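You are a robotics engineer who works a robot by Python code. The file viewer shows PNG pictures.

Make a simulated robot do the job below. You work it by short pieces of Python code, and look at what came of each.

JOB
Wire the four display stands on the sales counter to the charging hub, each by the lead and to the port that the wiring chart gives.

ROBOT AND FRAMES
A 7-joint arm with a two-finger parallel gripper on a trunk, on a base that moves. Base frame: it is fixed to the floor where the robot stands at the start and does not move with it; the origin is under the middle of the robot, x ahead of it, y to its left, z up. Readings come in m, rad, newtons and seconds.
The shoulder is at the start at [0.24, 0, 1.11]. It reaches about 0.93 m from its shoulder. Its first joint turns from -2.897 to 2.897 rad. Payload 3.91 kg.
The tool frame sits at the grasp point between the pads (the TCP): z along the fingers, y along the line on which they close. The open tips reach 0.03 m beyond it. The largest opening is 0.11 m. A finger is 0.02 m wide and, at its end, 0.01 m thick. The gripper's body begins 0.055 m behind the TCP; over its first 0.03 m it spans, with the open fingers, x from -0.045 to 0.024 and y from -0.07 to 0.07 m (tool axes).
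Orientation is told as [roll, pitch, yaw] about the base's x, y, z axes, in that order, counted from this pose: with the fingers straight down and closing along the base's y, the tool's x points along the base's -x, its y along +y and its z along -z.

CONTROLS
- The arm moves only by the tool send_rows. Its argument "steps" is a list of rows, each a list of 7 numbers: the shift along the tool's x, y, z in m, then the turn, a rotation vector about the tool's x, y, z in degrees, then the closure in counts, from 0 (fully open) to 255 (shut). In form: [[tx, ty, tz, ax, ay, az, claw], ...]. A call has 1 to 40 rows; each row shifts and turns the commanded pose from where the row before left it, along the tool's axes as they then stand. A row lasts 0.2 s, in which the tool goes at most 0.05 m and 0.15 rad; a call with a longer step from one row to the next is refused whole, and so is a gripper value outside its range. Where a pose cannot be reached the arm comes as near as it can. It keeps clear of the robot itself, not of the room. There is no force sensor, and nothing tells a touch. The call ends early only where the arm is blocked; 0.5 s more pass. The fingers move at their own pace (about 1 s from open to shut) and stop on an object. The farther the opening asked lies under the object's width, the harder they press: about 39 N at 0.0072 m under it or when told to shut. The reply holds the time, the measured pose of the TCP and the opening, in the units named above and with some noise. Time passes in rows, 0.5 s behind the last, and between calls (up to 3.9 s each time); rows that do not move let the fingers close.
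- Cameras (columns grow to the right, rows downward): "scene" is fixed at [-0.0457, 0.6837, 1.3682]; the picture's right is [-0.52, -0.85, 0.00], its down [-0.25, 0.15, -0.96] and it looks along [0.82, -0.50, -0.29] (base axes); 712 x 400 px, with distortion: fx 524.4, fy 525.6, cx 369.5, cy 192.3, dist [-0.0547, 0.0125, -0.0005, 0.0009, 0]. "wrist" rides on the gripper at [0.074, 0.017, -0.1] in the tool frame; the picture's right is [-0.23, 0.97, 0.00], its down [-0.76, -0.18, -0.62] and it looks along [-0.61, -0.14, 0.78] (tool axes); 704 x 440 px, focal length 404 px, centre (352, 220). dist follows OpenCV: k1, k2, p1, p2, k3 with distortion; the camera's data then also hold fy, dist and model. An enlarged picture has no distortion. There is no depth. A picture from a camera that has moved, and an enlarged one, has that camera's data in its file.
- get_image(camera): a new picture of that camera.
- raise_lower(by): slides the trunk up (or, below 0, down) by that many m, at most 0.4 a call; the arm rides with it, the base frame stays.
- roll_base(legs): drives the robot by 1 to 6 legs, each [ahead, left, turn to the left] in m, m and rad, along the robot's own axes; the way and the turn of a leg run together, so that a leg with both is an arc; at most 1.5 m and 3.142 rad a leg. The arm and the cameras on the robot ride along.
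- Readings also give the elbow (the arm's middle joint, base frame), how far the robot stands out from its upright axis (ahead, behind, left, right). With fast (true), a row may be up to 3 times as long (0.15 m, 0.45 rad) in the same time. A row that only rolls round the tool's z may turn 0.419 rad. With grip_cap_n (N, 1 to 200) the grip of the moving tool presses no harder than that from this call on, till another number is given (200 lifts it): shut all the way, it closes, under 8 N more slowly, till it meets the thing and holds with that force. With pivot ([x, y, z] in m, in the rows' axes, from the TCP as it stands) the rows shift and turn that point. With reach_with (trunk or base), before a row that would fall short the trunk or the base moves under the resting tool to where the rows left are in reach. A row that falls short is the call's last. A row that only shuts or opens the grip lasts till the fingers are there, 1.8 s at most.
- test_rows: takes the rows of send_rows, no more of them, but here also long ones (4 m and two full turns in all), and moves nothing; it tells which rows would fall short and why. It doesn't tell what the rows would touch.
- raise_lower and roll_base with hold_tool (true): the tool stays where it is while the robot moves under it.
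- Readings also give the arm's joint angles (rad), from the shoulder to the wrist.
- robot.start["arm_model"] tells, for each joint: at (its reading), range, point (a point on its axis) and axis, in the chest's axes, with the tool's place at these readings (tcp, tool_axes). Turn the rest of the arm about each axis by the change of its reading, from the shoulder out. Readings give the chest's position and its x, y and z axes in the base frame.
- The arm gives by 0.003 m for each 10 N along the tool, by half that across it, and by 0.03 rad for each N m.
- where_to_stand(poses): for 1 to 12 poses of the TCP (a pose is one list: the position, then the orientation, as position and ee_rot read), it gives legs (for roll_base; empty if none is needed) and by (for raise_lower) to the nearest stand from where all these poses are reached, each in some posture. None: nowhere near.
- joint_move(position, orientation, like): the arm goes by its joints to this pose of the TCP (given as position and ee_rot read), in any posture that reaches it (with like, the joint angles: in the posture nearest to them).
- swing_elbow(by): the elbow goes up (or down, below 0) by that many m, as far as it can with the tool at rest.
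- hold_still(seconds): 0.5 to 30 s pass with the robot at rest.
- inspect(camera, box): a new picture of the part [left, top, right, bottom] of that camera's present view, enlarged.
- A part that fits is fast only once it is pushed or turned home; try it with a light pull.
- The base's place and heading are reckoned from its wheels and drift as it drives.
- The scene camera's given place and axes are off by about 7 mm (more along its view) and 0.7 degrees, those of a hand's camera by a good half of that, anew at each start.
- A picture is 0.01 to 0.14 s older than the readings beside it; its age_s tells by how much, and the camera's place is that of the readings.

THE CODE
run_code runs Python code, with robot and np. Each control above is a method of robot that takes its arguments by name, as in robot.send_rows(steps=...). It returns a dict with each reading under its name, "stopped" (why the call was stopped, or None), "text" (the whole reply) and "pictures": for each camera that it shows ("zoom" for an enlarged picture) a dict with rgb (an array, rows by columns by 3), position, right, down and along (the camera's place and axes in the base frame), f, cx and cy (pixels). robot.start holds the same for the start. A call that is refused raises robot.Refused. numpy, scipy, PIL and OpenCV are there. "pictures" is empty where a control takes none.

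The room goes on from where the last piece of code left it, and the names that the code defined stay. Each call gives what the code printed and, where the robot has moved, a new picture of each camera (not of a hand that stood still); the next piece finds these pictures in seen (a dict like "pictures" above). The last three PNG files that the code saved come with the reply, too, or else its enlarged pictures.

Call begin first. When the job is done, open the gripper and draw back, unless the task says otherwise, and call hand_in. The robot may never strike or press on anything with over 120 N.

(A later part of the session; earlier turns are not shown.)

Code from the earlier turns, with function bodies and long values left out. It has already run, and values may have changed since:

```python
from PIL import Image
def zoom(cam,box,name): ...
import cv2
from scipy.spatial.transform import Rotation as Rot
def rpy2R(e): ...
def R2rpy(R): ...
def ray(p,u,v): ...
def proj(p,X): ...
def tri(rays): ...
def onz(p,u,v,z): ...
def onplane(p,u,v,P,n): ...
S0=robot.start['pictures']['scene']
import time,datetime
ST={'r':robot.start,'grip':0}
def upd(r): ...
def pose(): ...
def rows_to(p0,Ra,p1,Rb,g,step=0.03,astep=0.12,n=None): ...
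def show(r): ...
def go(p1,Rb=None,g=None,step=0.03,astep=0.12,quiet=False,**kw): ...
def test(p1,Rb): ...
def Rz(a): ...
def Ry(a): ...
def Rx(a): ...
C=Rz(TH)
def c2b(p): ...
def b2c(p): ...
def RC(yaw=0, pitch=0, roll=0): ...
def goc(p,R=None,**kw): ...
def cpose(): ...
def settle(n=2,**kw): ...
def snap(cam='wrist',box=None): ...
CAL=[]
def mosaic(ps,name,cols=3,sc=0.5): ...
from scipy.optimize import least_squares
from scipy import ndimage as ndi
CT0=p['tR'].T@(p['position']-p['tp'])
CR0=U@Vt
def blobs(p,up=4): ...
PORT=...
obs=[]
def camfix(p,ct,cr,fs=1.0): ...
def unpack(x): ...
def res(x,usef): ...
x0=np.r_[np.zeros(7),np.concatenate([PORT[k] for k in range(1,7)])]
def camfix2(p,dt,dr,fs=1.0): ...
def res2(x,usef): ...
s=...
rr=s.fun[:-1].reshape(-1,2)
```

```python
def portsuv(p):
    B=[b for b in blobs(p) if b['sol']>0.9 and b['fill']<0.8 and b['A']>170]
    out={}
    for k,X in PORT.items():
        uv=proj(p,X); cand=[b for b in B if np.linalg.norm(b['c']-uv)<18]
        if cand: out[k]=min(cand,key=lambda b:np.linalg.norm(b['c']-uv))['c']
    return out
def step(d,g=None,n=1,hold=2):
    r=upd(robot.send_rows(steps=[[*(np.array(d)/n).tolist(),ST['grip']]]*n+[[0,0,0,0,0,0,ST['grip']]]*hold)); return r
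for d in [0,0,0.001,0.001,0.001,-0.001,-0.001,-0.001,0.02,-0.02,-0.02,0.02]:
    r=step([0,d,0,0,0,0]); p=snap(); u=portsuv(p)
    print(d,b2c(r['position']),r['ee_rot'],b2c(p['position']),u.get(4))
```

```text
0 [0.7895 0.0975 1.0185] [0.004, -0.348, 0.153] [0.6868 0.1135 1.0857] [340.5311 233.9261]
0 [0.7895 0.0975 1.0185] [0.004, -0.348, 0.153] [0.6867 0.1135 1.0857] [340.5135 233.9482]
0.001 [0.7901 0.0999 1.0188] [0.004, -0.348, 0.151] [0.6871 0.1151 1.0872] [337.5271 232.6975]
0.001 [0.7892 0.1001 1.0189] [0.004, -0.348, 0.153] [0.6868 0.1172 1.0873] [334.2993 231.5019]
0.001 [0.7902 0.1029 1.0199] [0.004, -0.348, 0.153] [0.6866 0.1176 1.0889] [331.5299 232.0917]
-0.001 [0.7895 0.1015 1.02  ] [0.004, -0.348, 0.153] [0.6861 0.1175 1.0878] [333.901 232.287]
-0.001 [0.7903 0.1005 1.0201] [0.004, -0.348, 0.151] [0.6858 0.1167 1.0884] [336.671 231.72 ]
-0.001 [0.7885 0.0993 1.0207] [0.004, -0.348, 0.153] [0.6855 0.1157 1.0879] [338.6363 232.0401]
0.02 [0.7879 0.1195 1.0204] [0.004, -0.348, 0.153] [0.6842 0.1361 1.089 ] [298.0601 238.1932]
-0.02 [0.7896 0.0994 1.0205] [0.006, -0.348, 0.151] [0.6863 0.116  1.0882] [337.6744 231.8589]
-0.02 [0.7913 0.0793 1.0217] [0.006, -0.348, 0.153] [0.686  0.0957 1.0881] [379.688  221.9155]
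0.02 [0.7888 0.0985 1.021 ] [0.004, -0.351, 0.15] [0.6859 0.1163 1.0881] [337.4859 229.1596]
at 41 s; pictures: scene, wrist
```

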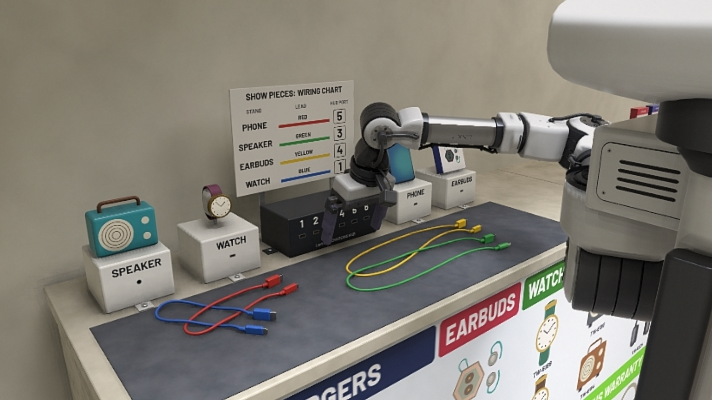

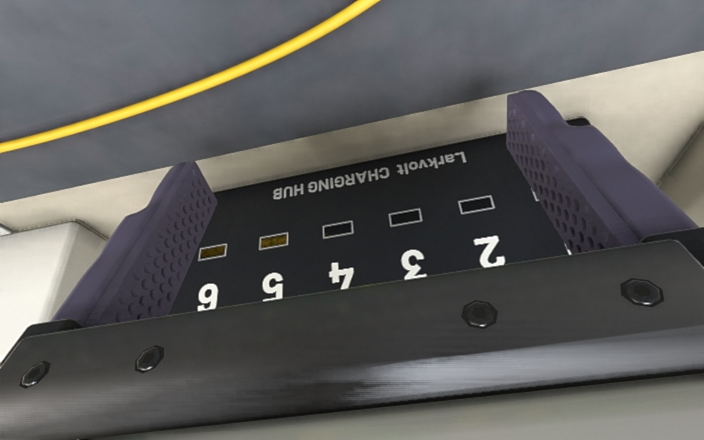

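```python
AM=robot.start['arm_model']; QA=np.array(AM['at']);AX=np.array(AM['axis']);PT=np.array(AM['point']);RG=np.array(AM['range'])
TA=np.array(AM['tool_axes']).T
def fk(q,full=False):
    R=np.eye(3);t=np.zeros(3);pts=[]
    for i in range(7):
        pts.append(R@PT[i]+t)
        Ri=Rot.from_rotvec(AX[i]/np.linalg.norm(AX[i])*(q[i]-QA[i])).as_matrix()
        t=t+R@(PT[i]-Ri@PT[i]);R=R@Ri
    if full: return pts
    return R@np.array(AM['tcp'])+t,R@TA
def ik(pc,Rc,q0):
    def f(q):
        p,R=fk(q); return np.r_[(p-pc)*10,Rot.from_matrix(R@Rc.T).as_rotvec()*3,0.01*(q-q0)]
    s=least_squares(f,np.clip(q0,RG[:,0]+.021,RG[:,1]-.021),bounds=(RG[:,0]+.02,RG[:,1]-.02)); return s.x,np.linalg.norm(s.fun[:6])
r=ST['r']; CH=np.array(r['chest position']);CA=np.array(r['chest axes']).T; q0=np.array(r['joint angles'])
print(CA@fk(q0)[0]+CH,r['position'],b2c(CH))
for dv in (0,-0.08,-0.14):
  for pitch in (15,):
    for P in ([0.83,0.486,1.02],[0.83,0.1,1.02],[0.83,-0.283,1.02],[0.68,-0.15,1.0],[0.68,0.35,1.0]):
        q,e=ik(CA.T@(c2b(P)-CH-c2b([0,dv,0])),CA.T@RC(0,pitch),q0); print(dv,pitch,P,np.round(q,2),round(e,3))
```

```text
[0.7657 0.2157 1.0211] [0.7652, 0.2153, 1.021] [0.1879 0.1142 1.1111]
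0 15 [0.83, 0.486, 1.02] [-0.    1.76 -1.54  1.26 -1.65  1.58 -1.87] 0.0
0 15 [0.83, 0.1, 1.02] [ 0.96  1.75 -1.44  1.81 -1.57  1.49 -2.27] 0.0
0 15 [0.83, -0.283, 1.02] [ 1.34  1.68 -1.44  1.37 -1.57  1.43 -2.98] 0.474
0 15 [0.68, -0.15, 1.0] [ 1.68  1.62 -1.37  2.03 -1.53  1.49 -2.77] 0.0
0 15 [0.68, 0.35, 1.0] [ 0.47  1.83 -1.48  2.09 -1.56  1.53 -1.5 ] 0.0
-0.08 15 [0.83, 0.486, 1.02] [-0.27  1.74 -1.55  0.94 -1.69  1.59 -1.94] 0.0
-0.08 15 [0.83, 0.1, 1.02] [ 0.79  1.77 -1.46  1.79 -1.57  1.5  -2.11] 0.0
-0.08 15 [0.83, -0.283, 1.02] [ 1.29  1.64 -1.38  1.43 -1.57  1.51 -2.98] 0.034
-0.08 15 [0.68, -0.15, 1.0] [ 1.6   1.65 -1.36  2.18 -1.54  1.48 -2.54] 0.0
-0.08 15 [0.68, 0.35, 1.0] [ 0.24  1.82 -1.52  1.92 -1.58  1.57 -1.45] 0.0
-0.14 15 [0.83, 0.486, 1.02] [-0.56  1.72 -1.56  0.49 -1.73  1.58 -2.1 ] 0.001
-0.14 15 [0.83, 0.1, 1.02] [ 0.65  1.78 -1.47  1.75 -1.58  1.51 -2.02] 0.0
-0.14 15 [0.83, -0.283, 1.02] [ 1.27  1.68 -1.4   1.55 -1.55  1.49 -2.84] 0.0
-0.14 15 [0.68, -0.15, 1.0] [ 1.5   1.68 -1.36  2.26 -1.54  1.48 -2.36] 0.0
-0.14 15 [0.68, 0.35, 1.0] [ 0.06  1.8  -1.54  1.76 -1.6   1.6  -1.44] 0.0
at 41 s; pictures: none, as the robot has not moved
```

```python
SUR={}
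def look(name,P,a,box=None):
    goc(P,RC(*a),quiet=True); settle(); p=snap(); SUR[name]=p
    if box is not None: SUR[name+'z']=snap(box=box)
    return p
goc([0.75,0.15,1.08],RC(0,25),quiet=True)
look('watch1',[0.78,0.326,1.04],(0,25,0),[290,150,410,230])
look('spk1',[0.78,0.486,1.04],(0,25,0),[290,150,410,230])
look('rb',[0.66,0.41,1.14],(0,-10,0),[180,0,560,300])
mosaic([SUR['watch1'],SUR['watch1z'],SUR['spk1'],SUR['spk1z']],'a.png',2,1)
Image.fromarray(SUR['rbz']['rgb']).save('b.png')
```

```text
at 49 s; pictures: scene, wrist, a.png, b.png
```

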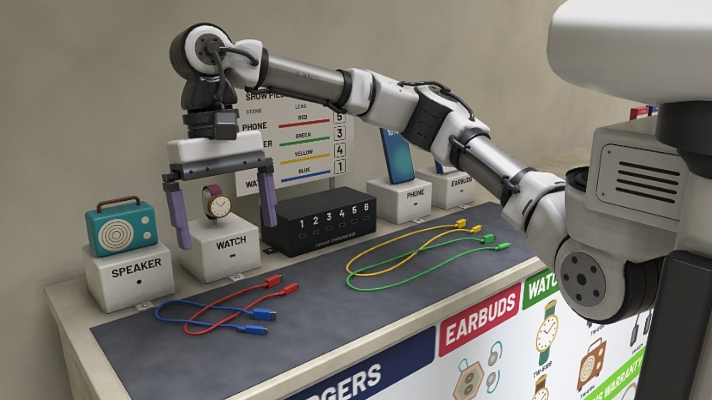

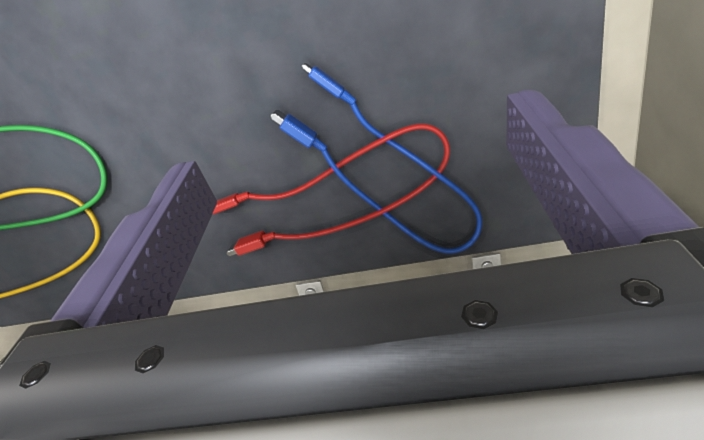

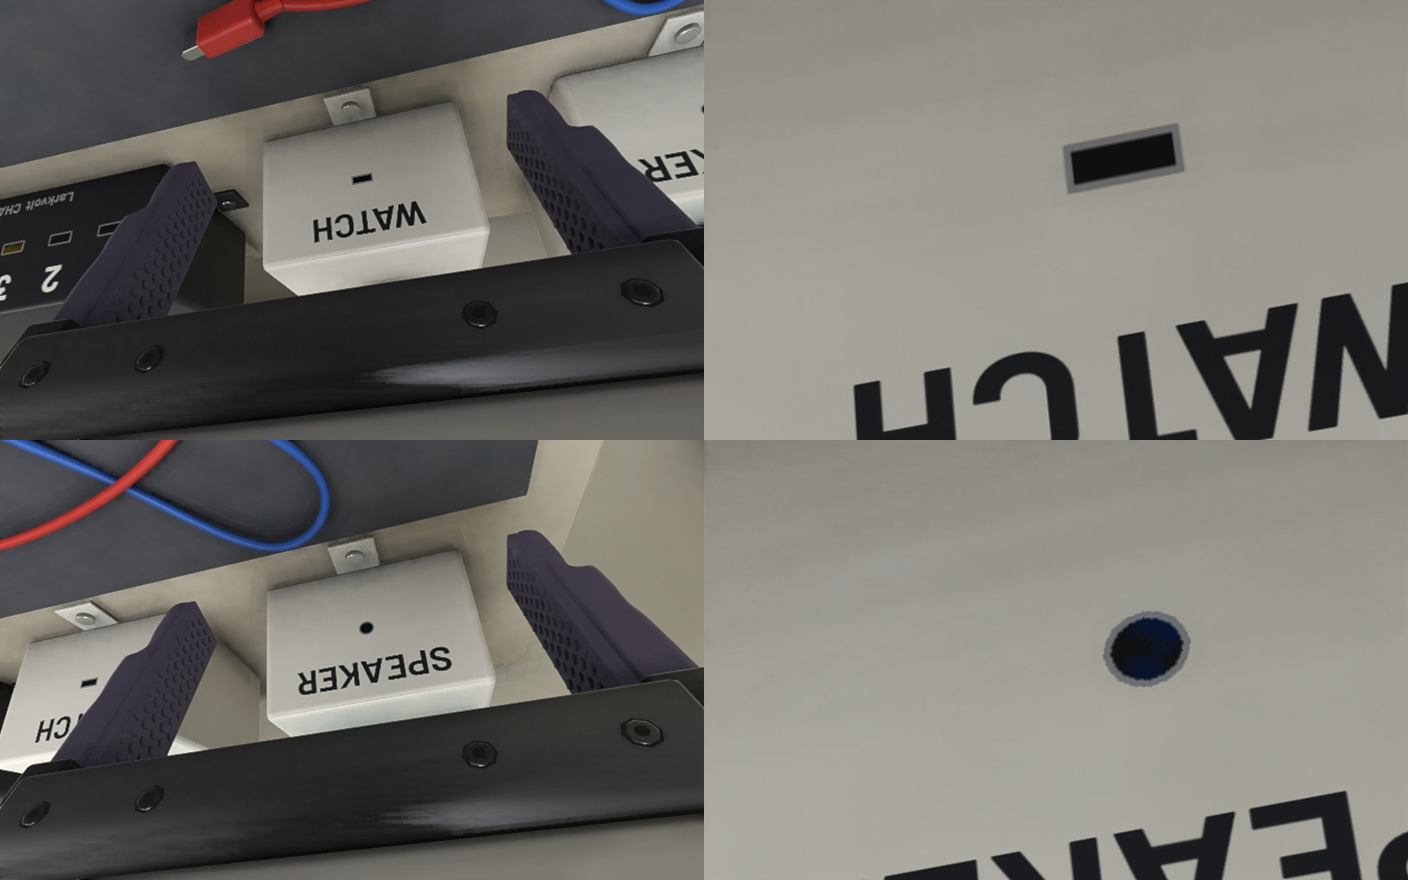

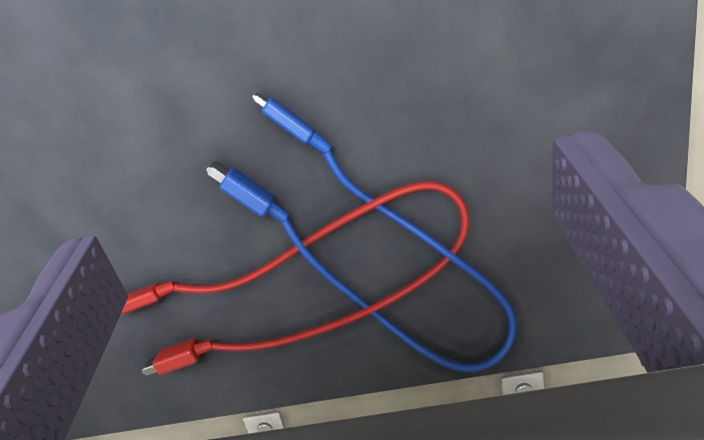

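```python
goc([0.72,0.2,1.10],RC(0,15),quiet=True)
rng=np.random.default_rng(1)
t0=time.time()
more=[(-45,15,0),(-35,28,10),(-35,5,-10),(-20,30,-15),(-15,5,20),(0,38,0),(0,10,28),(0,10,-28),(0,-5,0),(15,30,15),(15,5,-15),(30,15,0),(30,28,-10),(25,5,15),(10,20,0),(0,25,0),(-10,25,5),(-25,20,25),(-50,25,0),(-40,10,15),(-10,15,-25),(5,33,-10),(20,18,22),(0,20,0)]
for a in more:
    R=RC(*a)
    # put hub centre on a ray through the gap between the fingers
    d=R@CR0@np.array([rng.uniform(-.05,.1),rng.uniform(-.2,-.02),1.0]); d/=np.linalg.norm(d)
    for dist in (0.2,0.22,0.24,0.26,0.28,0.3):
        P=c2b([0.85,0.098,0.998])-d*dist-R@CT0
        tips=[b2c(P+R@np.array([x,y,0.03])) for x in(-.01,.01) for y in(-.065,.065)]
        if max(t[0] for t in tips)<0.825 and min(t[2] for t in tips)>0.99: break
    else: print('skip',a); continue
    r=go(P,R,quiet=True); settle(); CAL.append(snap())
    if r['stopped']: break
print(time.time()-t0,len(CAL))
mosaic(CAL[12:],'a.png',4,0.45)
```

```text
skip (-35, 5, -10)
skip (-50, 25, 0)
50.88109111785889 34
at 95 s; pictures: scene, wrist, a.png
```

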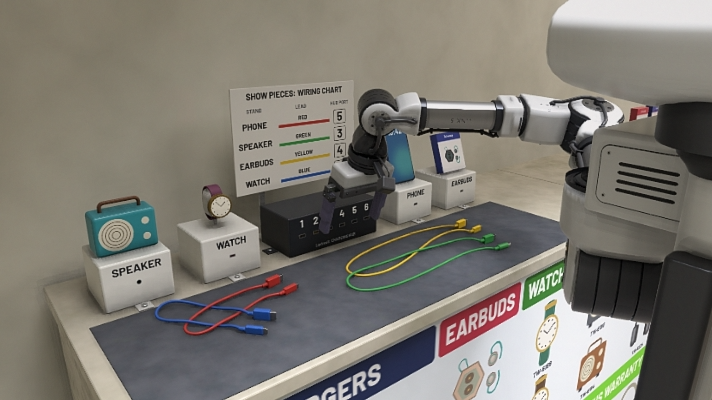

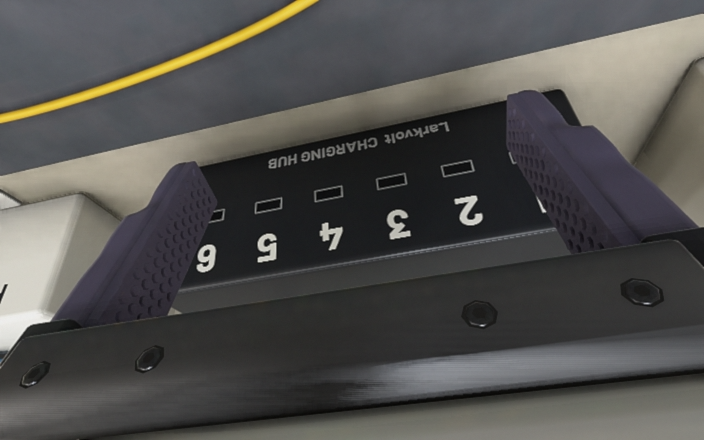

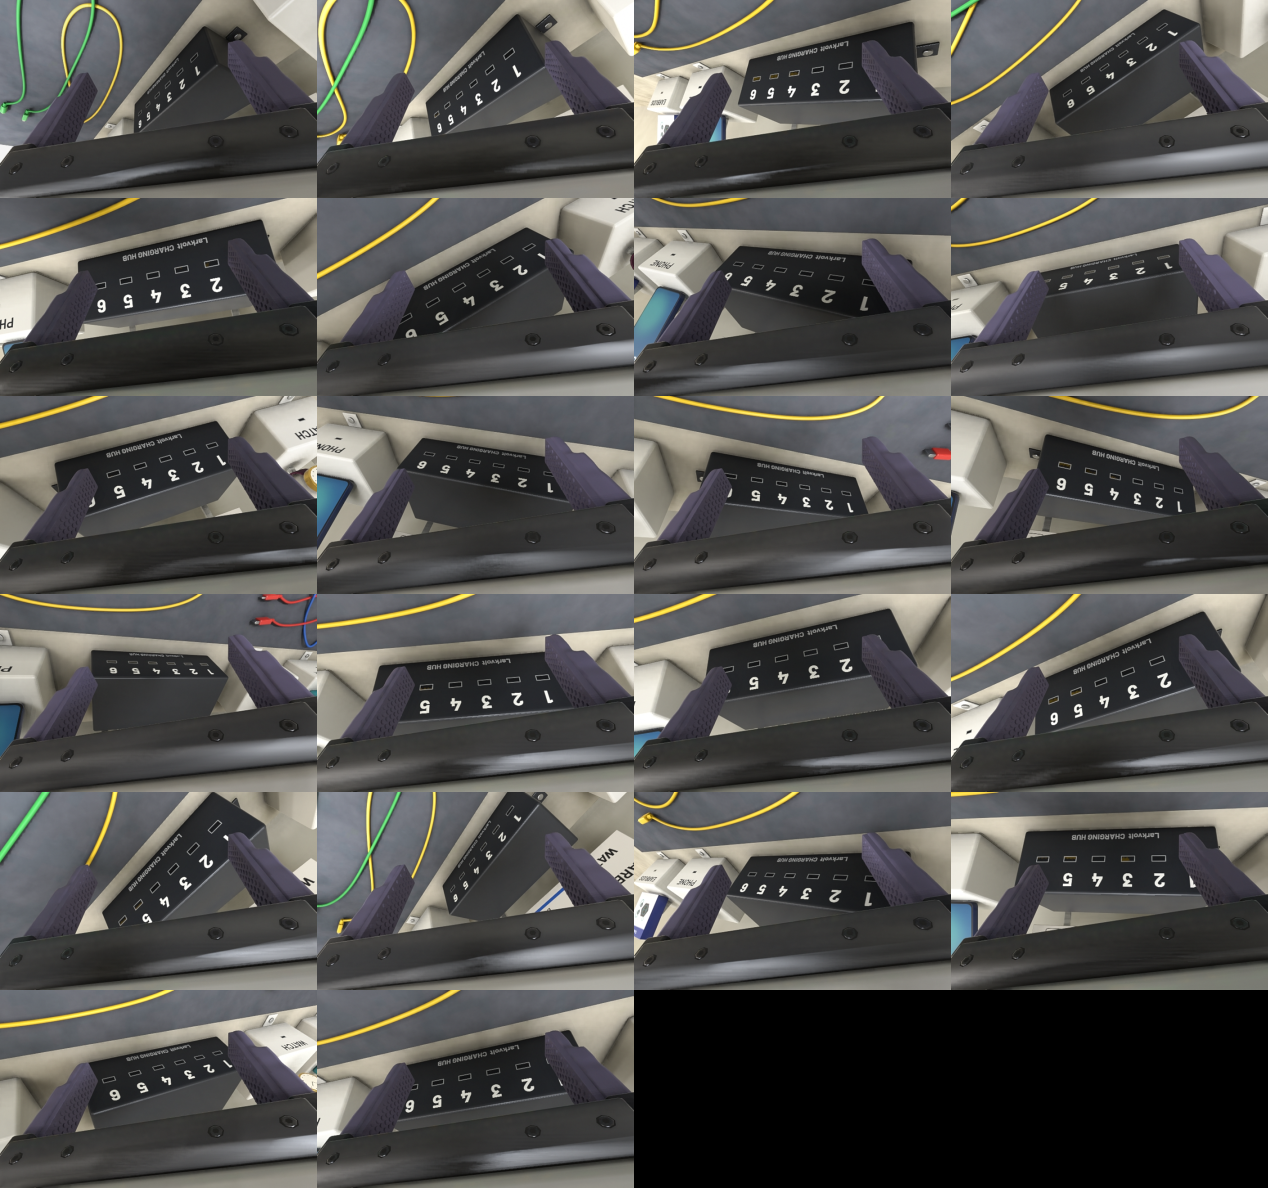

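```python
BL=[blobs(p) for p in CAL]
def toC(p):
    q=dict(p)
    for k in('position','right','down','along'): q[k]=b2c(p[k])
    return q
def Rcam(p): return np.c_[p['right'],p['down'],p['along']]
# nominal camera-in-tool from the mean of all views
CTn=np.mean([p['tR'].T@(p['position']-p['tp']) for p in CAL],0)
CRn=Rot.from_matrix([p['tR'].T@Rcam(p) for p in CAL]).mean().as_matrix()
print(CTn, 'sd',np.std([p['tR'].T@(p['position']-p['tp']) for p in CAL],0))
obs=[]
ex=np.array([1.,0,0])
for i,(p,B) in enumerate(zip(CAL,BL)):
    q=toC(p); pts=[(onplane(q,*b['c'],[0.851,0,0],ex),b) for b in B]
    for k in range(1,7):
        v=0.178-0.032*(k-1)
        for X,b in pts:
            if abs(X[1]-v)<0.008 and abs(X[2]-0.994)<0.006 and b['sol']>0.9: obs.append((i,k,b['c']))
            if abs(X[1]-v)<0.008 and abs(X[2]-1.018)<0.008 and b['A']>60: obs.append((i,k+6,b['cw']))
print(len(obs),[sum(o[1]==k for o in obs) for k in range(1,13)])
N=len(CAL)
oi=np.array([o[0] for o in obs]);ok=np.array([o[1] for o in obs]);ouv=np.array([o[2] for o in obs])
PP=np.array([b2c(p['position']) for p in CAL]);PR=np.array([C.T@Rcam(p) for p in CAL]);PR=Rot.from_matrix(PR).as_matrix()
TP=np.array([b2c(p['tp']+p['tR']@CTn) for p in CAL]);TR=np.array([C.T@p['tR']@CRn for p in CAL])
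def model(x):
    dt,dr=x[:3],x[3:6]; u0,v0,z0,psi,pit=x[6:11]; dig=x[11:23].reshape(6,2); e=x[23:].reshape(N,6)
    loc=np.array([[0,-(k-3.5)*pit,0] for k in range(1,7)]+[[0,-(k-3.5)*pit+dig[k-1,0],dig[k-1,1]] for k in range(1,7)])
    P=loc@Rz(np.degrees(psi)).T+[u0,v0,z0]
    pos0=PP+e[:,:3]; Rn=Rot.from_rotvec(e[:,3:]).as_matrix()@PR
    pos=pos0+Rn@dt; R=Rn@Rot.from_rotvec(dr).as_matrix()
    return P,pos0,Rn,pos,R,e
def res3(x,sp=0.0005,st=0.0008):
    P,pos0,Rn,pos,R,e=model(x)
    d=np.einsum('nij,ni->nj',R[oi],P[ok-1]-pos[oi]); uv=404.3*d[:,:2]/d[:,2:]+[351.5+0.5*CXO,219.5+0.5*CXO]
    return np.r_[((uv-ouv)/0.25).ravel(),(e[:,:3]/sp).ravel(),(e[:,3:]/0.0015).ravel(),((pos0-TP)/st).ravel(),(Rot.from_matrix(Rn@TR.transpose(0,2,1)).as_rotvec()/0.002).ravel(),x[:3]/0.004,x[3:6]/0.008]
CXO=1
x0=np.r_[np.zeros(6),0.851,0.098,0.994,0,0.032,np.tile([0,0.024],6),np.zeros(6*N)]
s=least_squares(res3,x0,x_scale=0.001,loss='soft_l1')
n=len(obs)*2
print('px med',np.median(abs(s.fun[:n]))*.25,'dt',s.x[:3],'dr',np.degrees(s.x[3:6]),'hub',s.x[6:9],np.degrees(s.x[9]),s.x[10]);print(s.x[11:23])
print('sd',np.sqrt(np.diag(np.linalg.inv(s.jac.T@s.jac)))[:11])
print('pic err',np.std(s.fun[n:n+3*N])*.0005,np.std(s.fun[n+3*N:n+6*N])*.0015,'tcp err',np.std(s.fun[n+6*N:n+9*N])*.0008,np.std(s.fun[n+9*N:n+12*N])*.002)
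XC=s.x.copy()
```

```text
[ 0.0741  0.0167 -0.0992] sd [0.0009 0.001  0.0008]
269 [8, 17, 17, 16, 14, 11, 24, 30, 35, 40, 33, 24]
px med 0.3025440701344593 dt [ 0.0001 -0.0003  0.0022] dr [-0.903   0.464  -0.3524] hub [0.8494 0.0992 0.9936] 0.7985977972750099 0.031980242134624935
[-0.0008  0.0251 -0.0002  0.0283 -0.0002  0.0297  0.0011  0.0249  0.0009  0.0282  0.0003  0.0241]
sd [0.0006 0.0005 0.001  0.0017 0.0022 0.0013 0.0004 0.0004 0.0004 0.0024 0.0001]
pic err 0.0006185751697118209 0.0009390209008156975 tcp err 0.0007188685480218686 0.001288496194470264
at 95 s; pictures: none, as the robot has not moved
```

```python
def digits(p,up=4):
    g=p['rgb'].min(2).astype(np.float32); G=cv2.resize(g,None,fx=up,fy=up,interpolation=cv2.INTER_CUBIC)
    L,n=ndi.label(G>125); out=[]
    for i,s in enumerate(ndi.find_objects(L)):
        a=(L[s]==i+1); A=a.sum()/up**2
        if A<50 or A>1200: continue
        ys,xs=np.nonzero(a); out.append(dict(c=np.array([(xs.mean()+s[1].start+.5)/up-.5,(ys.mean()+s[0].start+.5)/up-.5]),A=A))
    return out
def parea(q,c,A):
    a=onplane(q,*c,[0.85,0,0],ex);b=onplane(q,c[0]+1,c[1],[0.85,0,0],ex);d=onplane(q,c[0],c[1]+1,[0.85,0,0],ex)
    return a,A*np.linalg.norm(np.cross(b-a,d-a))*1e6
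cand=[]
for i,(p,B) in enumerate(zip(CAL,BL)):
    q=toC(camfix2(p,XC[:3],XC[3:6]))
    for typ,BB in((0,[b for b in B if b['sol']>0.93]),(6,digits(p))):
        for b in BB:
            X,A=parea(q,b['c'],b['A'])
            for k in range(1,7):
                v=0.179-0.032*(k-1)
                if abs(X[1]-v)<0.006 and abs(X[2]-(0.994 if typ==0 else 1.019))<0.006: cand.append((i,k+typ,b['c'],A))
obs=[]
for k in range(1,13):
    cc=[c for c in cand if c[1]==k]; m=np.median([c[3] for c in cc]); g=[c for c in cc if abs(c[3]/m-1)<(0.13 if k<7 else 0.1)]; obs+=g; print(k,len(cc),len(g),round(m,1),end=' | ')
oi=np.array([o[0] for o in obs]);ok=np.array([o[1] for o in obs]);ouv=np.array([o[2] for o in obs])
n=len(obs)*2
for CXO in (0,1):
    s=least_squares(res3,XC,x_scale=0.001,loss='soft_l1',args=(0.0006,0.0007))
    print('\npx med',np.median(abs(s.fun[:n]))*.25,'cost',s.cost,'dt',s.x[:3],'dr',np.degrees(s.x[3:6]),'hub',s.x[6:9],np.degrees(s.x[9]),s.x[10]);print(s.x[11:23])
    print('sd',np.sqrt(np.diag(np.linalg.inv(s.jac.T@s.jac)))[:11])
    print('pic err',np.std(s.fun[n:n+3*N])*.0006,np.std(s.fun[n+3*N:n+6*N])*.0015,'tcp err',np.std(s.fun[n+6*N:n+9*N])*.0007,np.std(s.fun[n+9*N:n+12*N])*.002)
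XC=s.x.copy()
```

```text
1 17 16 127.0 | 2 33 33 124.2 | 3 34 34 123.1 | 4 34 34 123.2 | 5 33 33 122.8 | 6 24 24 121.9 | 7 24 17 58.8 | 8 33 29 97.0 | 9 34 29 99.2 | 10 34 29 85.8 | 11 34 30 103.7 | 12 27 18 104.6 | 
px med 0.05955113957224967 cost 126.5090525273402 dt [0.0019 0.0016 0.0031] dr [-0.5057 -0.1476 -0.2507] hub [0.8497 0.0988 0.9942] 0.34494330180429045 0.03188425866863728
[-0.0008  0.025  -0.0001  0.024  -0.0004  0.0247  0.0002  0.0238  0.0003  0.0246  0.0003  0.0242]
sd [0.0005 0.0004 0.0008 0.001  0.0015 0.001  0.0003 0.0003 0.0004 0.0017 0.0001]
pic err 0.0005061320964826596 0.0008535526555692308 tcp err 0.0005983378092135391 0.0010110601370431965

px med 0.06059749978365403 cost 127.12002481707809 dt [0.0021 0.0016 0.0031] dr [-0.5728 -0.0992 -0.2557] hub [0.8497 0.0989 0.9942] 0.35437786069014054 0.0318749797481534
[-0.0008  0.025  -0.      0.024  -0.0004  0.0247  0.0002  0.0238  0.0003  0.0246  0.0003  0.0242]
sd [0.0005 0.0004 0.0008 0.001  0.0015 0.001  0.0003 0.0003 0.0004 0.0017 0.0001]
pic err 0.0005077130748368758 0.0008454005682450172 tcp err 0.0005988898451457223 0.001015721419507584
at 95 s; pictures: none, as the robot has not moved
```

```python
CXO=0
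s=least_squares(res3,XC,x_scale=0.001,loss='soft_l1',args=(0.0005,0.0006)); XC=s.x.copy()
DT,DR=XC[:3].copy(),Rot.from_rotvec(XC[3:6]).as_matrix()
Pb=[c2b(x) for x in model(XC)[0]]
TH=8.6+np.degrees(XC[9]); C=Rz(TH)
HUB={k:b2c(Pb[k-1]) for k in range(1,7)}; DIG={k:b2c(Pb[k+5]) for k in range(1,7)}
print(TH,HUB)
CT=CTn+CRn@DT; CR=CRn@DR; print('cam in tool',CT,CR)
def fix(p):
    "camera in counter frame, calibrated; also best tool pose"
    q=dict(p); q['cx']=p['cx']-0.5;q['cy']=p['cy']-0.5
    if p.get('cam','wrist')=='scene':
        R=SCN['R']; q['position']=SCN['p']
    else:
        Rp=Rot.from_matrix(Rcam(p)).as_matrix()
        pos=0.58*p['position']+0.42*(p['tp']+p['tR']@CTn); Rn=Rot.from_matrix([Rp,p['tR']@CRn]).mean([0.58,0.42]).as_matrix()
        q['position']=b2c(pos+Rn@DT)+OFF['t']; R=C.T@Rn@DR
        q['TR']=R@CR.T; q['TP']=q['position']-q['TR']@CT
    q['right'],q['down'],q['along']=R.T
    return q
OFF={'t':np.zeros(3)}
def toolcam(p):
    q=dict(p); q['cx']=p['cx']-0.5;q['cy']=p['cy']-0.5; q['position']=CT; q['right'],q['down'],q['along']=CR.T; return q
SV={}
for name,v in (('spk',0.486),('watch',0.324),('phone',-0.128),('ear',-0.29)):
    SV[name]=[]
    p0,_=cpose(); goc([0.74,p0[1],1.08],quiet=True); goc([0.74,max(v,-0.2),1.08],RC(0,25),quiet=True)
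    views=[(0,30,0),(-25,20,0),(20,20,0),(0,5,0),(-10,35,0),(10,10,0)] if name!='ear' else [(-15,30,0),(-35,20,0),(-25,5,0),(-45,30,0),(-20,36,0),(-30,12,0)]
    for a in views:
        R=RC(*a); d=R@CR@np.array([0.02,-0.08,1.0]); d/=np.linalg.norm(d)
        for dist in (0.19,0.21,0.23,0.25,0.28,0.3):
            P=c2b([0.85,v,0.996])-d*dist-R@CT
            tips=[b2c(P+R@np.array([x,y,0.03])) for x in(-.01,.01) for y in(-.065,.065)]
            if max(t[0] for t in tips)<0.825 and min(t[2] for t in tips)>0.99: break
        else: print('skip',name,a); continue
        p0,Ra=pose(); tx=robot.test_rows(steps=rows_to(p0,Ra,P,R,0,0.05,0.15))['text']
        if 'every row' not in tx: print(name,a,tx[:90]); continue
        r=go(P,R,quiet=True); settle(); SV[name].append(snap())
mosaic(sum(SV.values(),[]),'a.png',4,0.45)
```

```text
8.93830349454275 {1: array([0.8503, 0.1735, 0.9942]), 2: array([0.8503, 0.1417, 0.9942]), 3: array([0.8503, 0.1098, 0.9942]), 4: array([0.8503, 0.0779, 0.9942]), 5: array([0.8503, 0.046 , 0.9942]), 6: array([0.8503, 0.0141, 0.9942])}
cam in tool [ 0.0706  0.0179 -0.0977] [[-0.2259 -0.7573 -0.6127]
 [ 0.9741 -0.1723 -0.1462]
 [ 0.0052 -0.6299  0.7767]]
phone (20, 20, 0) would fall short: row 6 (row 6: joint 7 at its end (1 is at the shoulder); short by 0.011
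at 151 s; pictures: scene, wrist, a.png
```

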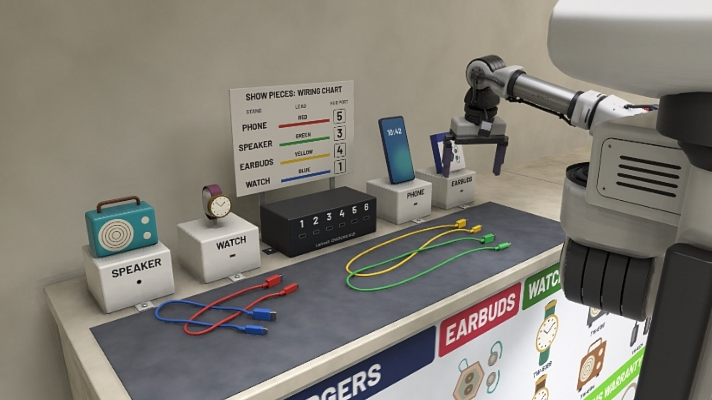

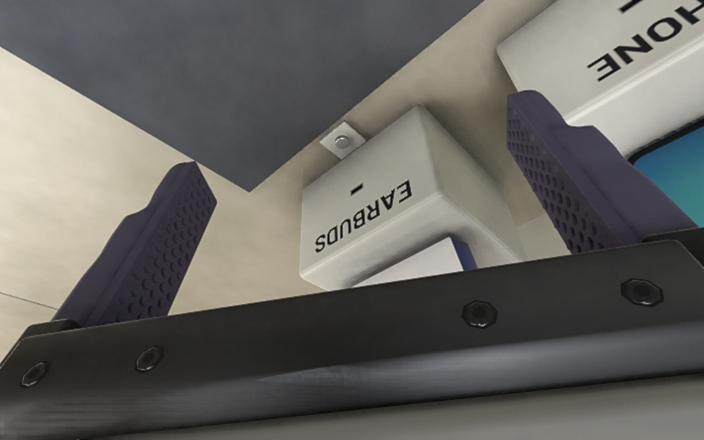

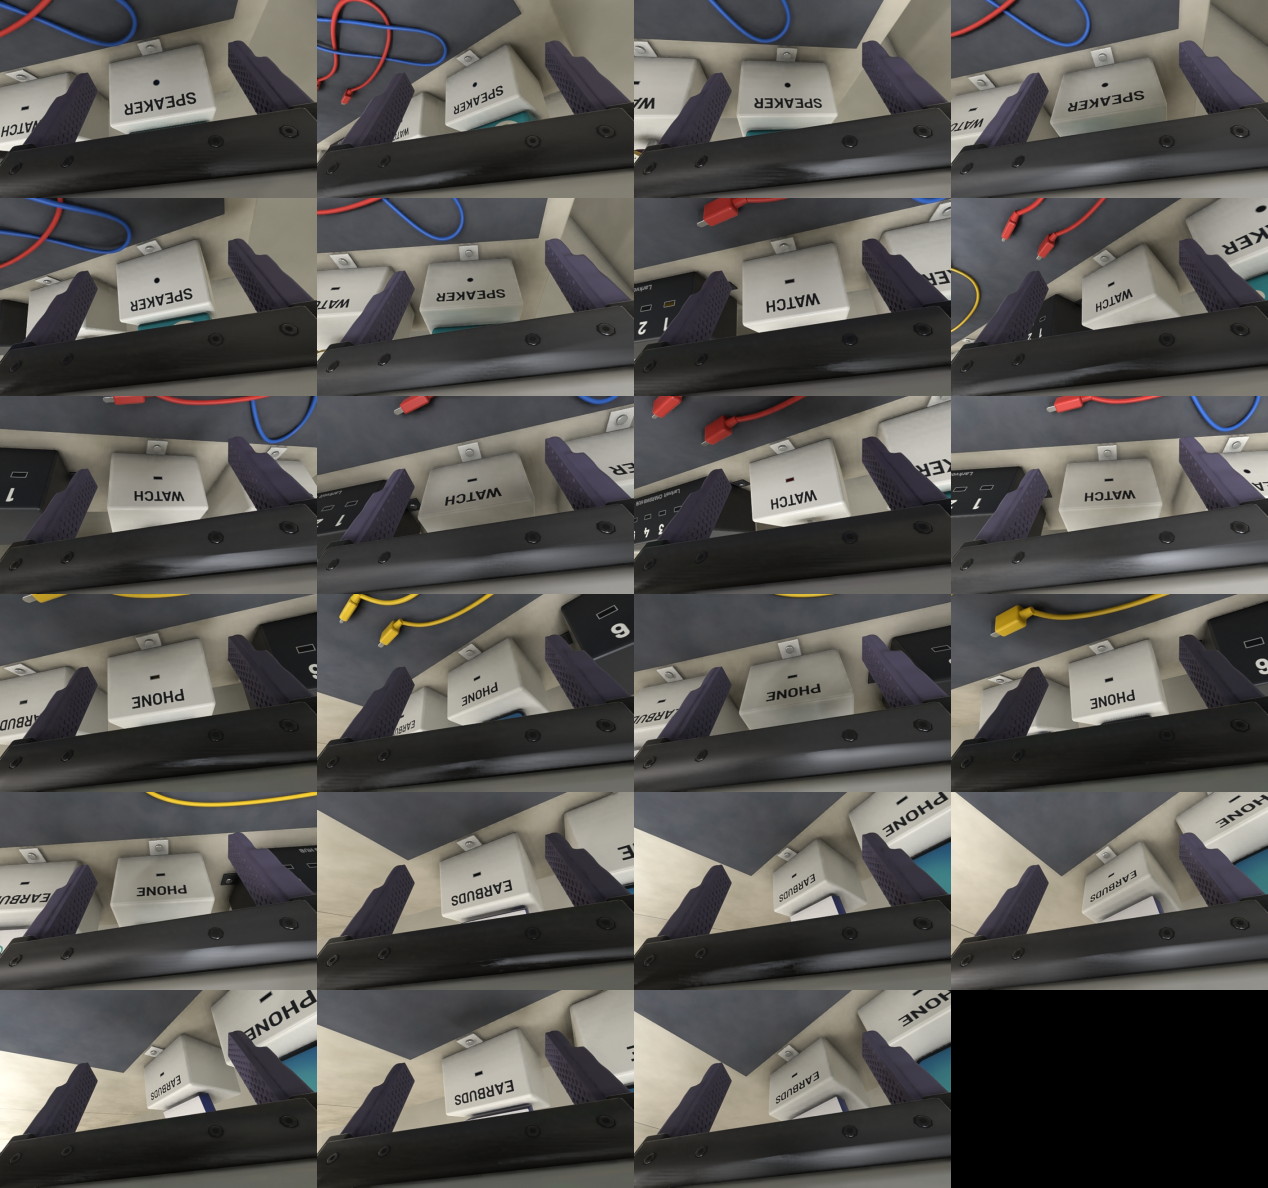

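```python
def darkblobs(p,up=4,thr=0.5,Amin=15):
    g=p['rgb'].astype(np.float32).mean(2); bg=cv2.morphologyEx(g,cv2.MORPH_CLOSE,np.ones((31,31),np.uint8))
    G=cv2.resize(g/np.maximum(bg,1),None,fx=up,fy=up,interpolation=cv2.INTER_CUBIC)
    L,n=ndi.label(G<thr); out=[]
    for i,s in enumerate(ndi.find_objects(L)):
        a=(L[s]==i+1); A=a.sum()/up**2
        if A<Amin or A>900: continue
        ys,xs=np.nonzero(a); out.append(dict(c=np.array([(xs.mean()+s[1].start+.5)/up-.5,(ys.mean()+s[0].start+.5)/up-.5]),A=A))
    return out
SP={}
for name,v in (('spk',0.481),('watch',0.319),('phone',-0.133),('ear',-0.295)):
    rays=[];L=[];Rr=[]
    for p in SV[name]:
        q=fix(p); B=darkblobs(p); uv=proj(q,[0.85,v,0.995]); b=min(B,key=lambda b:np.linalg.norm(b['c']-uv)); rays.append(ray(q,*b['c']))
    X,e=tri(rays); SP[name]=X; print(name,X,np.round(e,4))
    for p in SV[name]:
        q=fix(p); B=darkblobs(p); t=[(onplane(q,*b['c'],X,ex),b) for b in B]; t=[a for a in t if abs(a[0][2]-X[2]-0.025)<0.012 and abs(a[0][1]-X[1])<0.045]
        t.sort(key=lambda a:a[0][1]); 
        if len(t)>=3: L.append(ray(q,*t[0][1]['c']));Rr.append(ray(q,*t[-1][1]['c']))
    (a,ea),(b,eb)=tri(L),tri(Rr); print('  ',a,b,np.round(max(ea+eb),4),'yaw',np.degrees(np.arctan2(a[0]-b[0],b[1]-a[1])))
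def corner(p,uv):
    g=cv2.cvtColor(p['rgb'],cv2.COLOR_RGB2GRAY); return cv2.cornerSubPix(g,np.array([[uv]],np.float32),(7,7),(-1,-1),(3,40,0.01))[0,0]
E=SV['ear']; g0=[(90/.45,68/.45),(119/.45,83/.45),(111/.45,83/.45),(124/.45,82/.45),(93/.45,69/.45),(250,191)]
print(tri([ray(fix(p),*corner(p,uv)) for p,uv in zip(E,g0)]))
```

```text
spk [0.8492 0.4791 0.9947] [0.0008 0.0004 0.0001 0.0005 0.0006 0.0002]
   [0.8496 0.4473 1.0191] [0.8496 0.5114 1.0187] 0.001 yaw 0.023918116886682234
watch [0.8498 0.3187 0.9947] [0.0001 0.     0.0004 0.0005 0.0006 0.0005]
   [0.8502 0.2964 1.0186] [0.8503 0.3388 1.0188] 0.0006 yaw -0.11508703207766506
phone [ 0.8494 -0.1311  0.9948] [0.0003 0.0005 0.0002 0.0006 0.0002]
   [ 0.8499 -0.1524  1.0187] [ 0.8498 -0.1085  1.0199] 0.0006 yaw 0.157824335303867
ear [ 0.8495 -0.2909  0.9947] [0.0002 0.0008 0.0005 0.0002 0.0002 0.0001]
   [ 0.8498 -0.3238  1.0187] [ 0.85   -0.2571  1.0186] 0.0008 yaw -0.16386070099474992
(array([ 0.8245, -0.3748,  0.9569]), [0.0002807912255058526, 0.0009284371343194303, 0.0006192942125475854, 0.0003001858715703417, 0.00037286299494783404, 0.00011046439581927438])
at 151 s; pictures: none, as the robot has not moved
```

```python
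SCN={'p':b2c(S0['position']),'R':C.T@Rot.from_matrix(Rcam(S0)).as_matrix()}
def zc(X,half=55,cam='scene',asp=None):
    "zoomed picture centred on counter point X"
    if cam=='scene':
        q=fix({**S0,'cam':'scene'}); asp=400/712
    else:
        q=fix(ST['w']); asp=440/704
    u,v=proj(q,X); return snap(cam,[u-half,v-half*asp,u+half,v+half*asp])
so=[]
ims=[]
for name,X in SP.items():
    p=zc(X,60); q=fix(p); B=darkblobs({'rgb':cv2.resize(p['rgb'],None,fx=.5,fy=.5,interpolation=cv2.INTER_AREA)},Amin=30)
    uv=proj(q,X); cs=[(b['c']+.5)*2-.5 for b in B]; im=p['rgb'].copy(); cv2.circle(im,tuple(np.int32(uv)),3,(255,0,0),-1)
    c=max([c for c in cs if np.linalg.norm(c-uv)<90],key=lambda c:c[1]); cv2.circle(im,tuple(np.int32(c)),3,(0,255,0),-1); ims.append(im); so.append((p,c,X))
p=zc((HUB[3]+HUB[4])/2,60); q=fix(p); small={'rgb':cv2.resize(p['rgb'],None,fx=.5,fy=.5,interpolation=cv2.INTER_AREA)}
cs=[(b['c']+.5)*2-.5 for b in blobs(small) if b['sol']>.92 and 100<b['A']<400]; im=p['rgb'].copy(); 
for k in HUB:
    uv=proj(q,HUB[k]); c=min(cs,key=lambda c:np.linalg.norm(c-uv)); cv2.circle(im,tuple(np.int32(uv)),3,(255,0,0),-1); cv2.circle(im,tuple(np.int32(c)),3,(0,255,0),-1); so.append((p,c,HUB[k]))
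ims.append(im)
MC=np.array([0.8245,-0.3748,0.9569]); pm=zc(MC,60); ims.append(pm['rgb'])
mosaic(ims,'a.png',2,1)
```

```text
at 151 s; pictures: a.png
```

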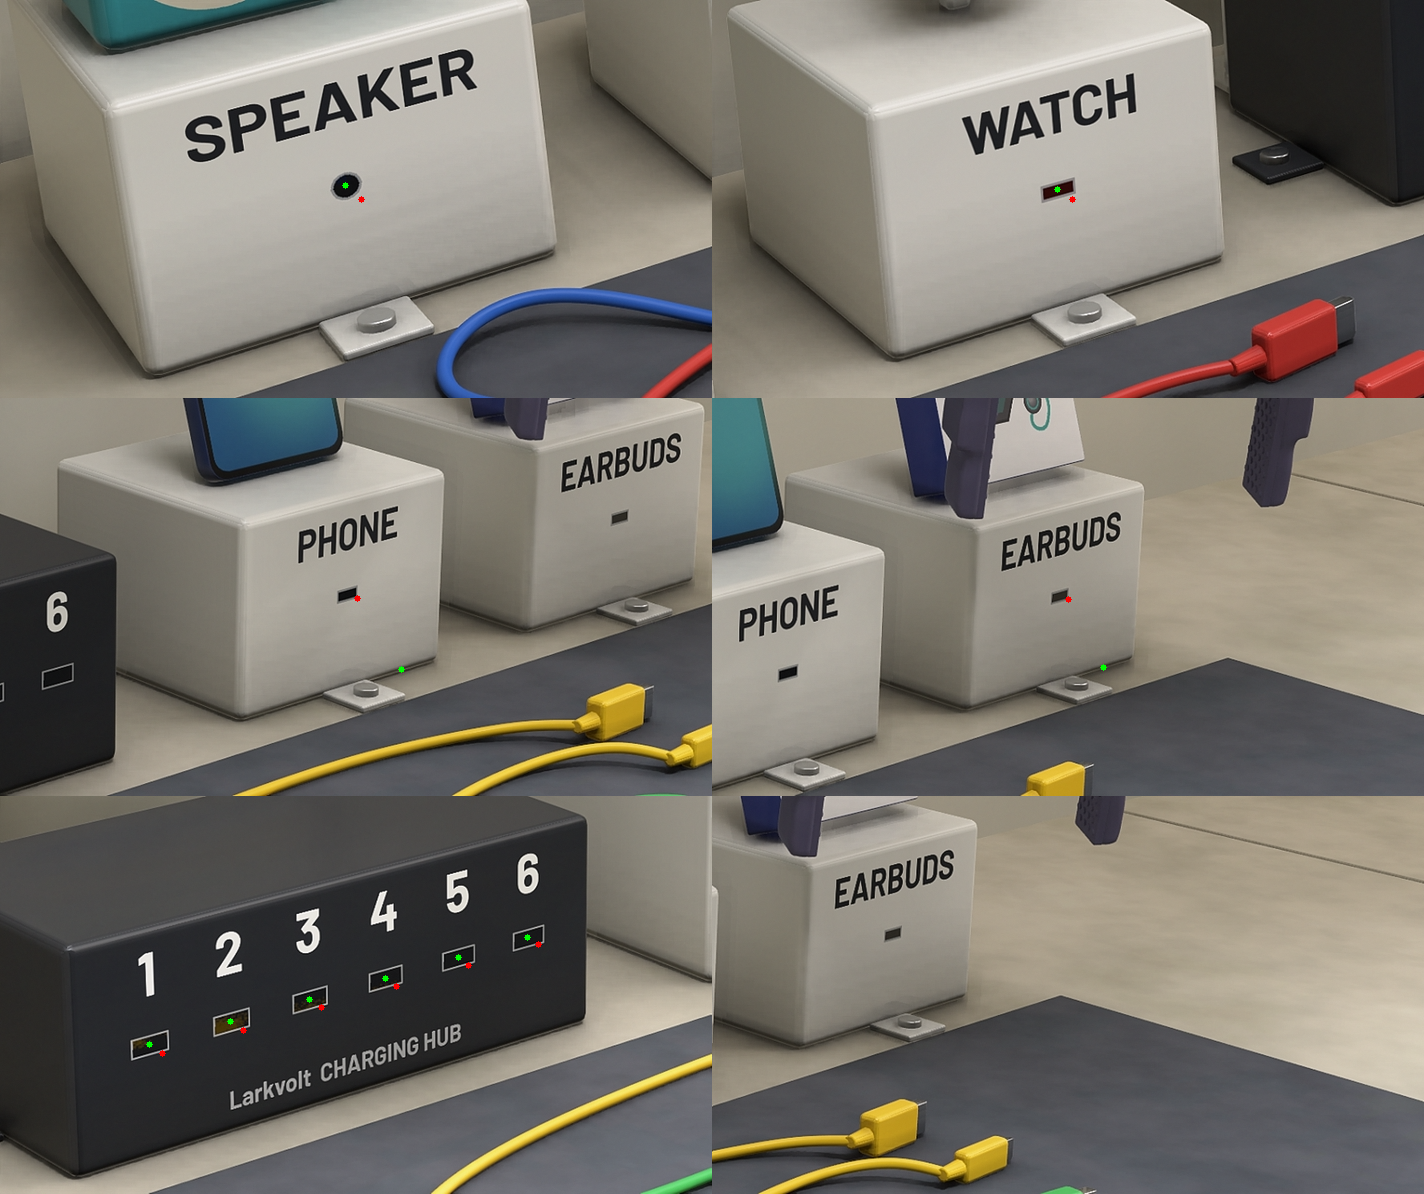

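```python
so[2]=(so[2][0],np.array([347.,197]),so[2][2]); so[3]=(so[3][0],np.array([347.5,198.5]),so[3][2]); so.append((pm,np.array([349.,199.5]),MC))
Sp0,SR0=b2c(S0['position']),C.T@Rot.from_matrix(Rcam(S0)).as_matrix()
def res4(x):
    SCN['p']=Sp0+x[:3]; SCN['R']=SR0@Rot.from_rotvec(x[3:]).as_matrix()
    return np.r_[np.concatenate([(proj(fix(p),X)-c)/1.2 for p,c,X in so]),x[:3]/0.007,x[3:]/0.012]
s=least_squares(res4,np.zeros(6),x_scale=0.01); res4(s.x); print(s.x, np.round(s.fun[:-6]*1.2,1))
MAT=0.957
goc([0.72,-0.1,1.10],RC(0,15),quiet=True)
goc([0.72,0.29,1.08],RC(-30,0),quiet=True)
def look(P,a,**kw):
    r=goc(P,RC(*a),quiet=True,**kw); settle(); ST['w']=snap(); return ST['w']
V1=look([0.775,0.29,1.04],(-90,0,0)); V1z=zc([0.785,0.275,0.964],55,'wrist')
Image.fromarray(V1z['rgb']).save('a.png'); show(ST['r'])
```

```text
[-0.0026 -0.0025 -0.0019 -0.0004  0.0001 -0.0048] [-0.5 -0.4  0.4 -1.   0.7 -1.1  0.6 -0.2  0.5  0.2  0.4  0.3  0.   0.5 -0.3  0.6 -0.7  0.8 -0.1  0.8 -0.9 -0.7]
t 158.6 pos [0.7188, 0.4058, 1.037] rot [-0.004, 0.002, -1.412] gap 0.11 q [0.529, 1.922, -1.562, 1.684, -1.216, 1.539, -0.422] stop None
at 159 s; pictures: scene, wrist, a.png
```

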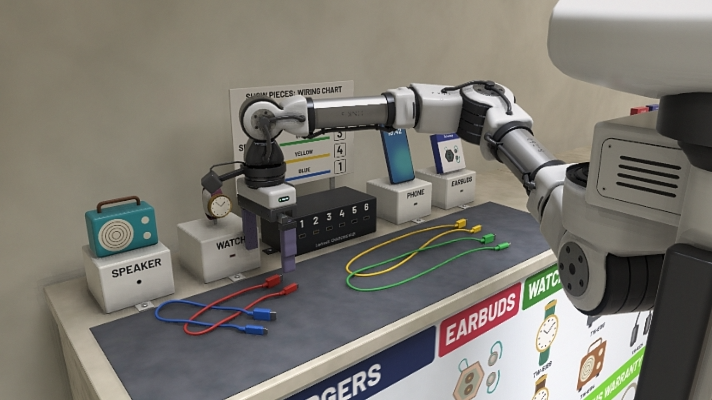

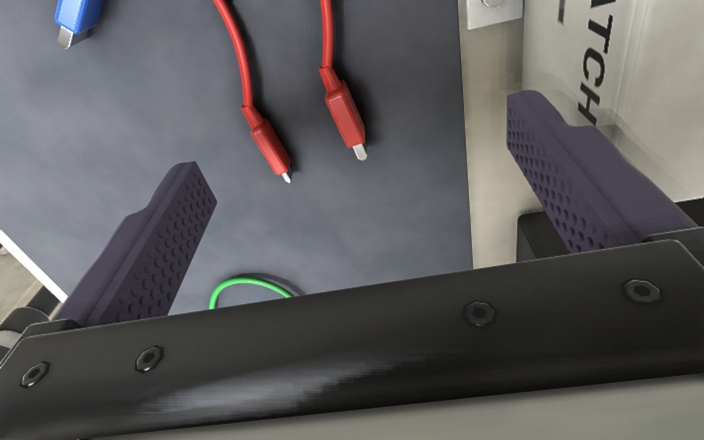

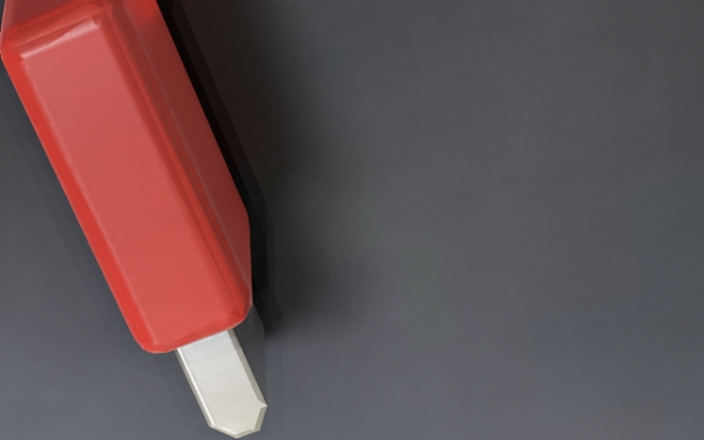

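```python
BOX=[('mat',[0.5,-1,0],[1.2,0.62,0.957]),('hub',[0.85,-0.015,0.95],[0.97,0.203,1.032]),('chart',[0.955,-0.06,0.95],[1.0,0.25,1.30]),('wall',[1.02,-1,0],[2,1,2])]
for nme,X in SP.items():
    BOX.append((nme,[0.85,X[1]-0.057,0.95],[0.96,X[1]+0.057,1.032])); BOX.append((nme+'item',[0.87,X[1]-0.05,1.03],[0.95,X[1]+0.05,1.18]))
def gpts(gap):
    P=[];T=[]
    for s in(-1,1):
        for x in(-.01,.01):
            for z,t in((0.03,0.01),(0.015,0.011),(0.0,0.013),(-0.015,0.018),(-0.035,0.018),(-0.055,0.018)):
                for y in(gap/2,gap/2+t): P.append([x,s*y,z]);T.append('finger')
    for x in(-.045,-.01,.024):
        for y in np.linspace(-.07,.07,5):
            for z in(-.055,-.085): P.append([x,y,z]);T.append('body')
    for x in(-.05,.045):
        for y in(-.07,0,.07):
            for z in(-.1,-.14,-.2,-.26): P.append([x,y*(1 if z>-.15 else .75),z]);T.append('back')
    for x in(.055,.105):
        for y in(-.01,.045):
            for z in(-.08,-.13): P.append([x,y,z]);T.append('cam')
    return np.array(P),T
def clear(P,Rc,gap):
    G,T=gpts(gap); X=G@Rc.T+P; out={}
    for nme,lo,hi in BOX:
        d=np.maximum(np.array(lo)-X,X-np.array(hi)); dd=np.where((d<0).all(1),d.max(1),np.linalg.norm(np.maximum(d,0),axis=1))
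        for t in set(T):
            m=min(x for x,tt in zip(dd,T) if tt==t); out[(t,nme)]=m
    return out
def pathclear(P1,R1,gap):
    p0,Ra=pose(); p0=b2c(p0);Ra=C.T@Ra; Rb=C.T@R1; rv=Rot.from_matrix(Ra.T@Rb).as_rotvec(); worst={}
    for f in np.linspace(0,1,12)[1:]:
        for k,v in clear(p0+(np.array(P1)-p0)*f,Ra@Rot.from_rotvec(rv*f).as_matrix(),gap).items(): worst[k]=min(worst.get(k,9),v)
    return worst
def gapof(g): return 0.11*(1-g/255)
def mv(P,a=None,g=None,lim=0.005,allow=(),**kw):
    R=pose()[1] if a is None else (RC(*a) if len(np.shape(a))==1 else C@a)
    gap=max(ST['r']['finger_gap'],gapof(g) if g is not None else 0)
    w=pathclear(P,R,gap); bad={k:round(v,4) for k,v in w.items() if v<lim and k not in allow}
    if bad: raise RuntimeError('too close %s'%bad)
    p0,Ra=pose(); tx=robot.test_rows(steps=rows_to(p0,Ra,c2b(np.array(P)-OFF['t']),R,0,0.05,0.15))['text']
    if 'every row' not in tx: raise RuntimeError(tx)
    r=go(c2b(np.array(P)-OFF['t']),R,g=g,quiet=True,**kw)
    if r['stopped']: raise RuntimeError(r['stopped'])
    return r
def look(P,a=None,**kw):
    mv(P,a,**kw); settle(); ST['w']=snap(); return ST['w']
print(sorted(clear(np.array([0.775,0.29,1.037]),C.T@RC(-90,0),0.11).items(),key=lambda a:a[1])[:3])
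q=fix(V1); a=onz(q,346,118,0.968); b=onz(q,270,150,0.965); print(a,b)
A1=zc(a,60,'wrist');D1=zc(b,60,'wrist');A2=zc((a+b)/2,40)
mosaic([A1,D1,A2],'a.png',2,1)
```

```text
[(('finger', 'watch'), np.float64(0.00860232526704248)), (('finger', 'watchitem'), np.float64(0.02199999999999991)), (('back', 'watchitem'), np.float64(0.02499999999999991))]
[0.7711 0.2842 0.968 ] [0.7319 0.275  0.965 ]
at 159 s; pictures: a.png
```

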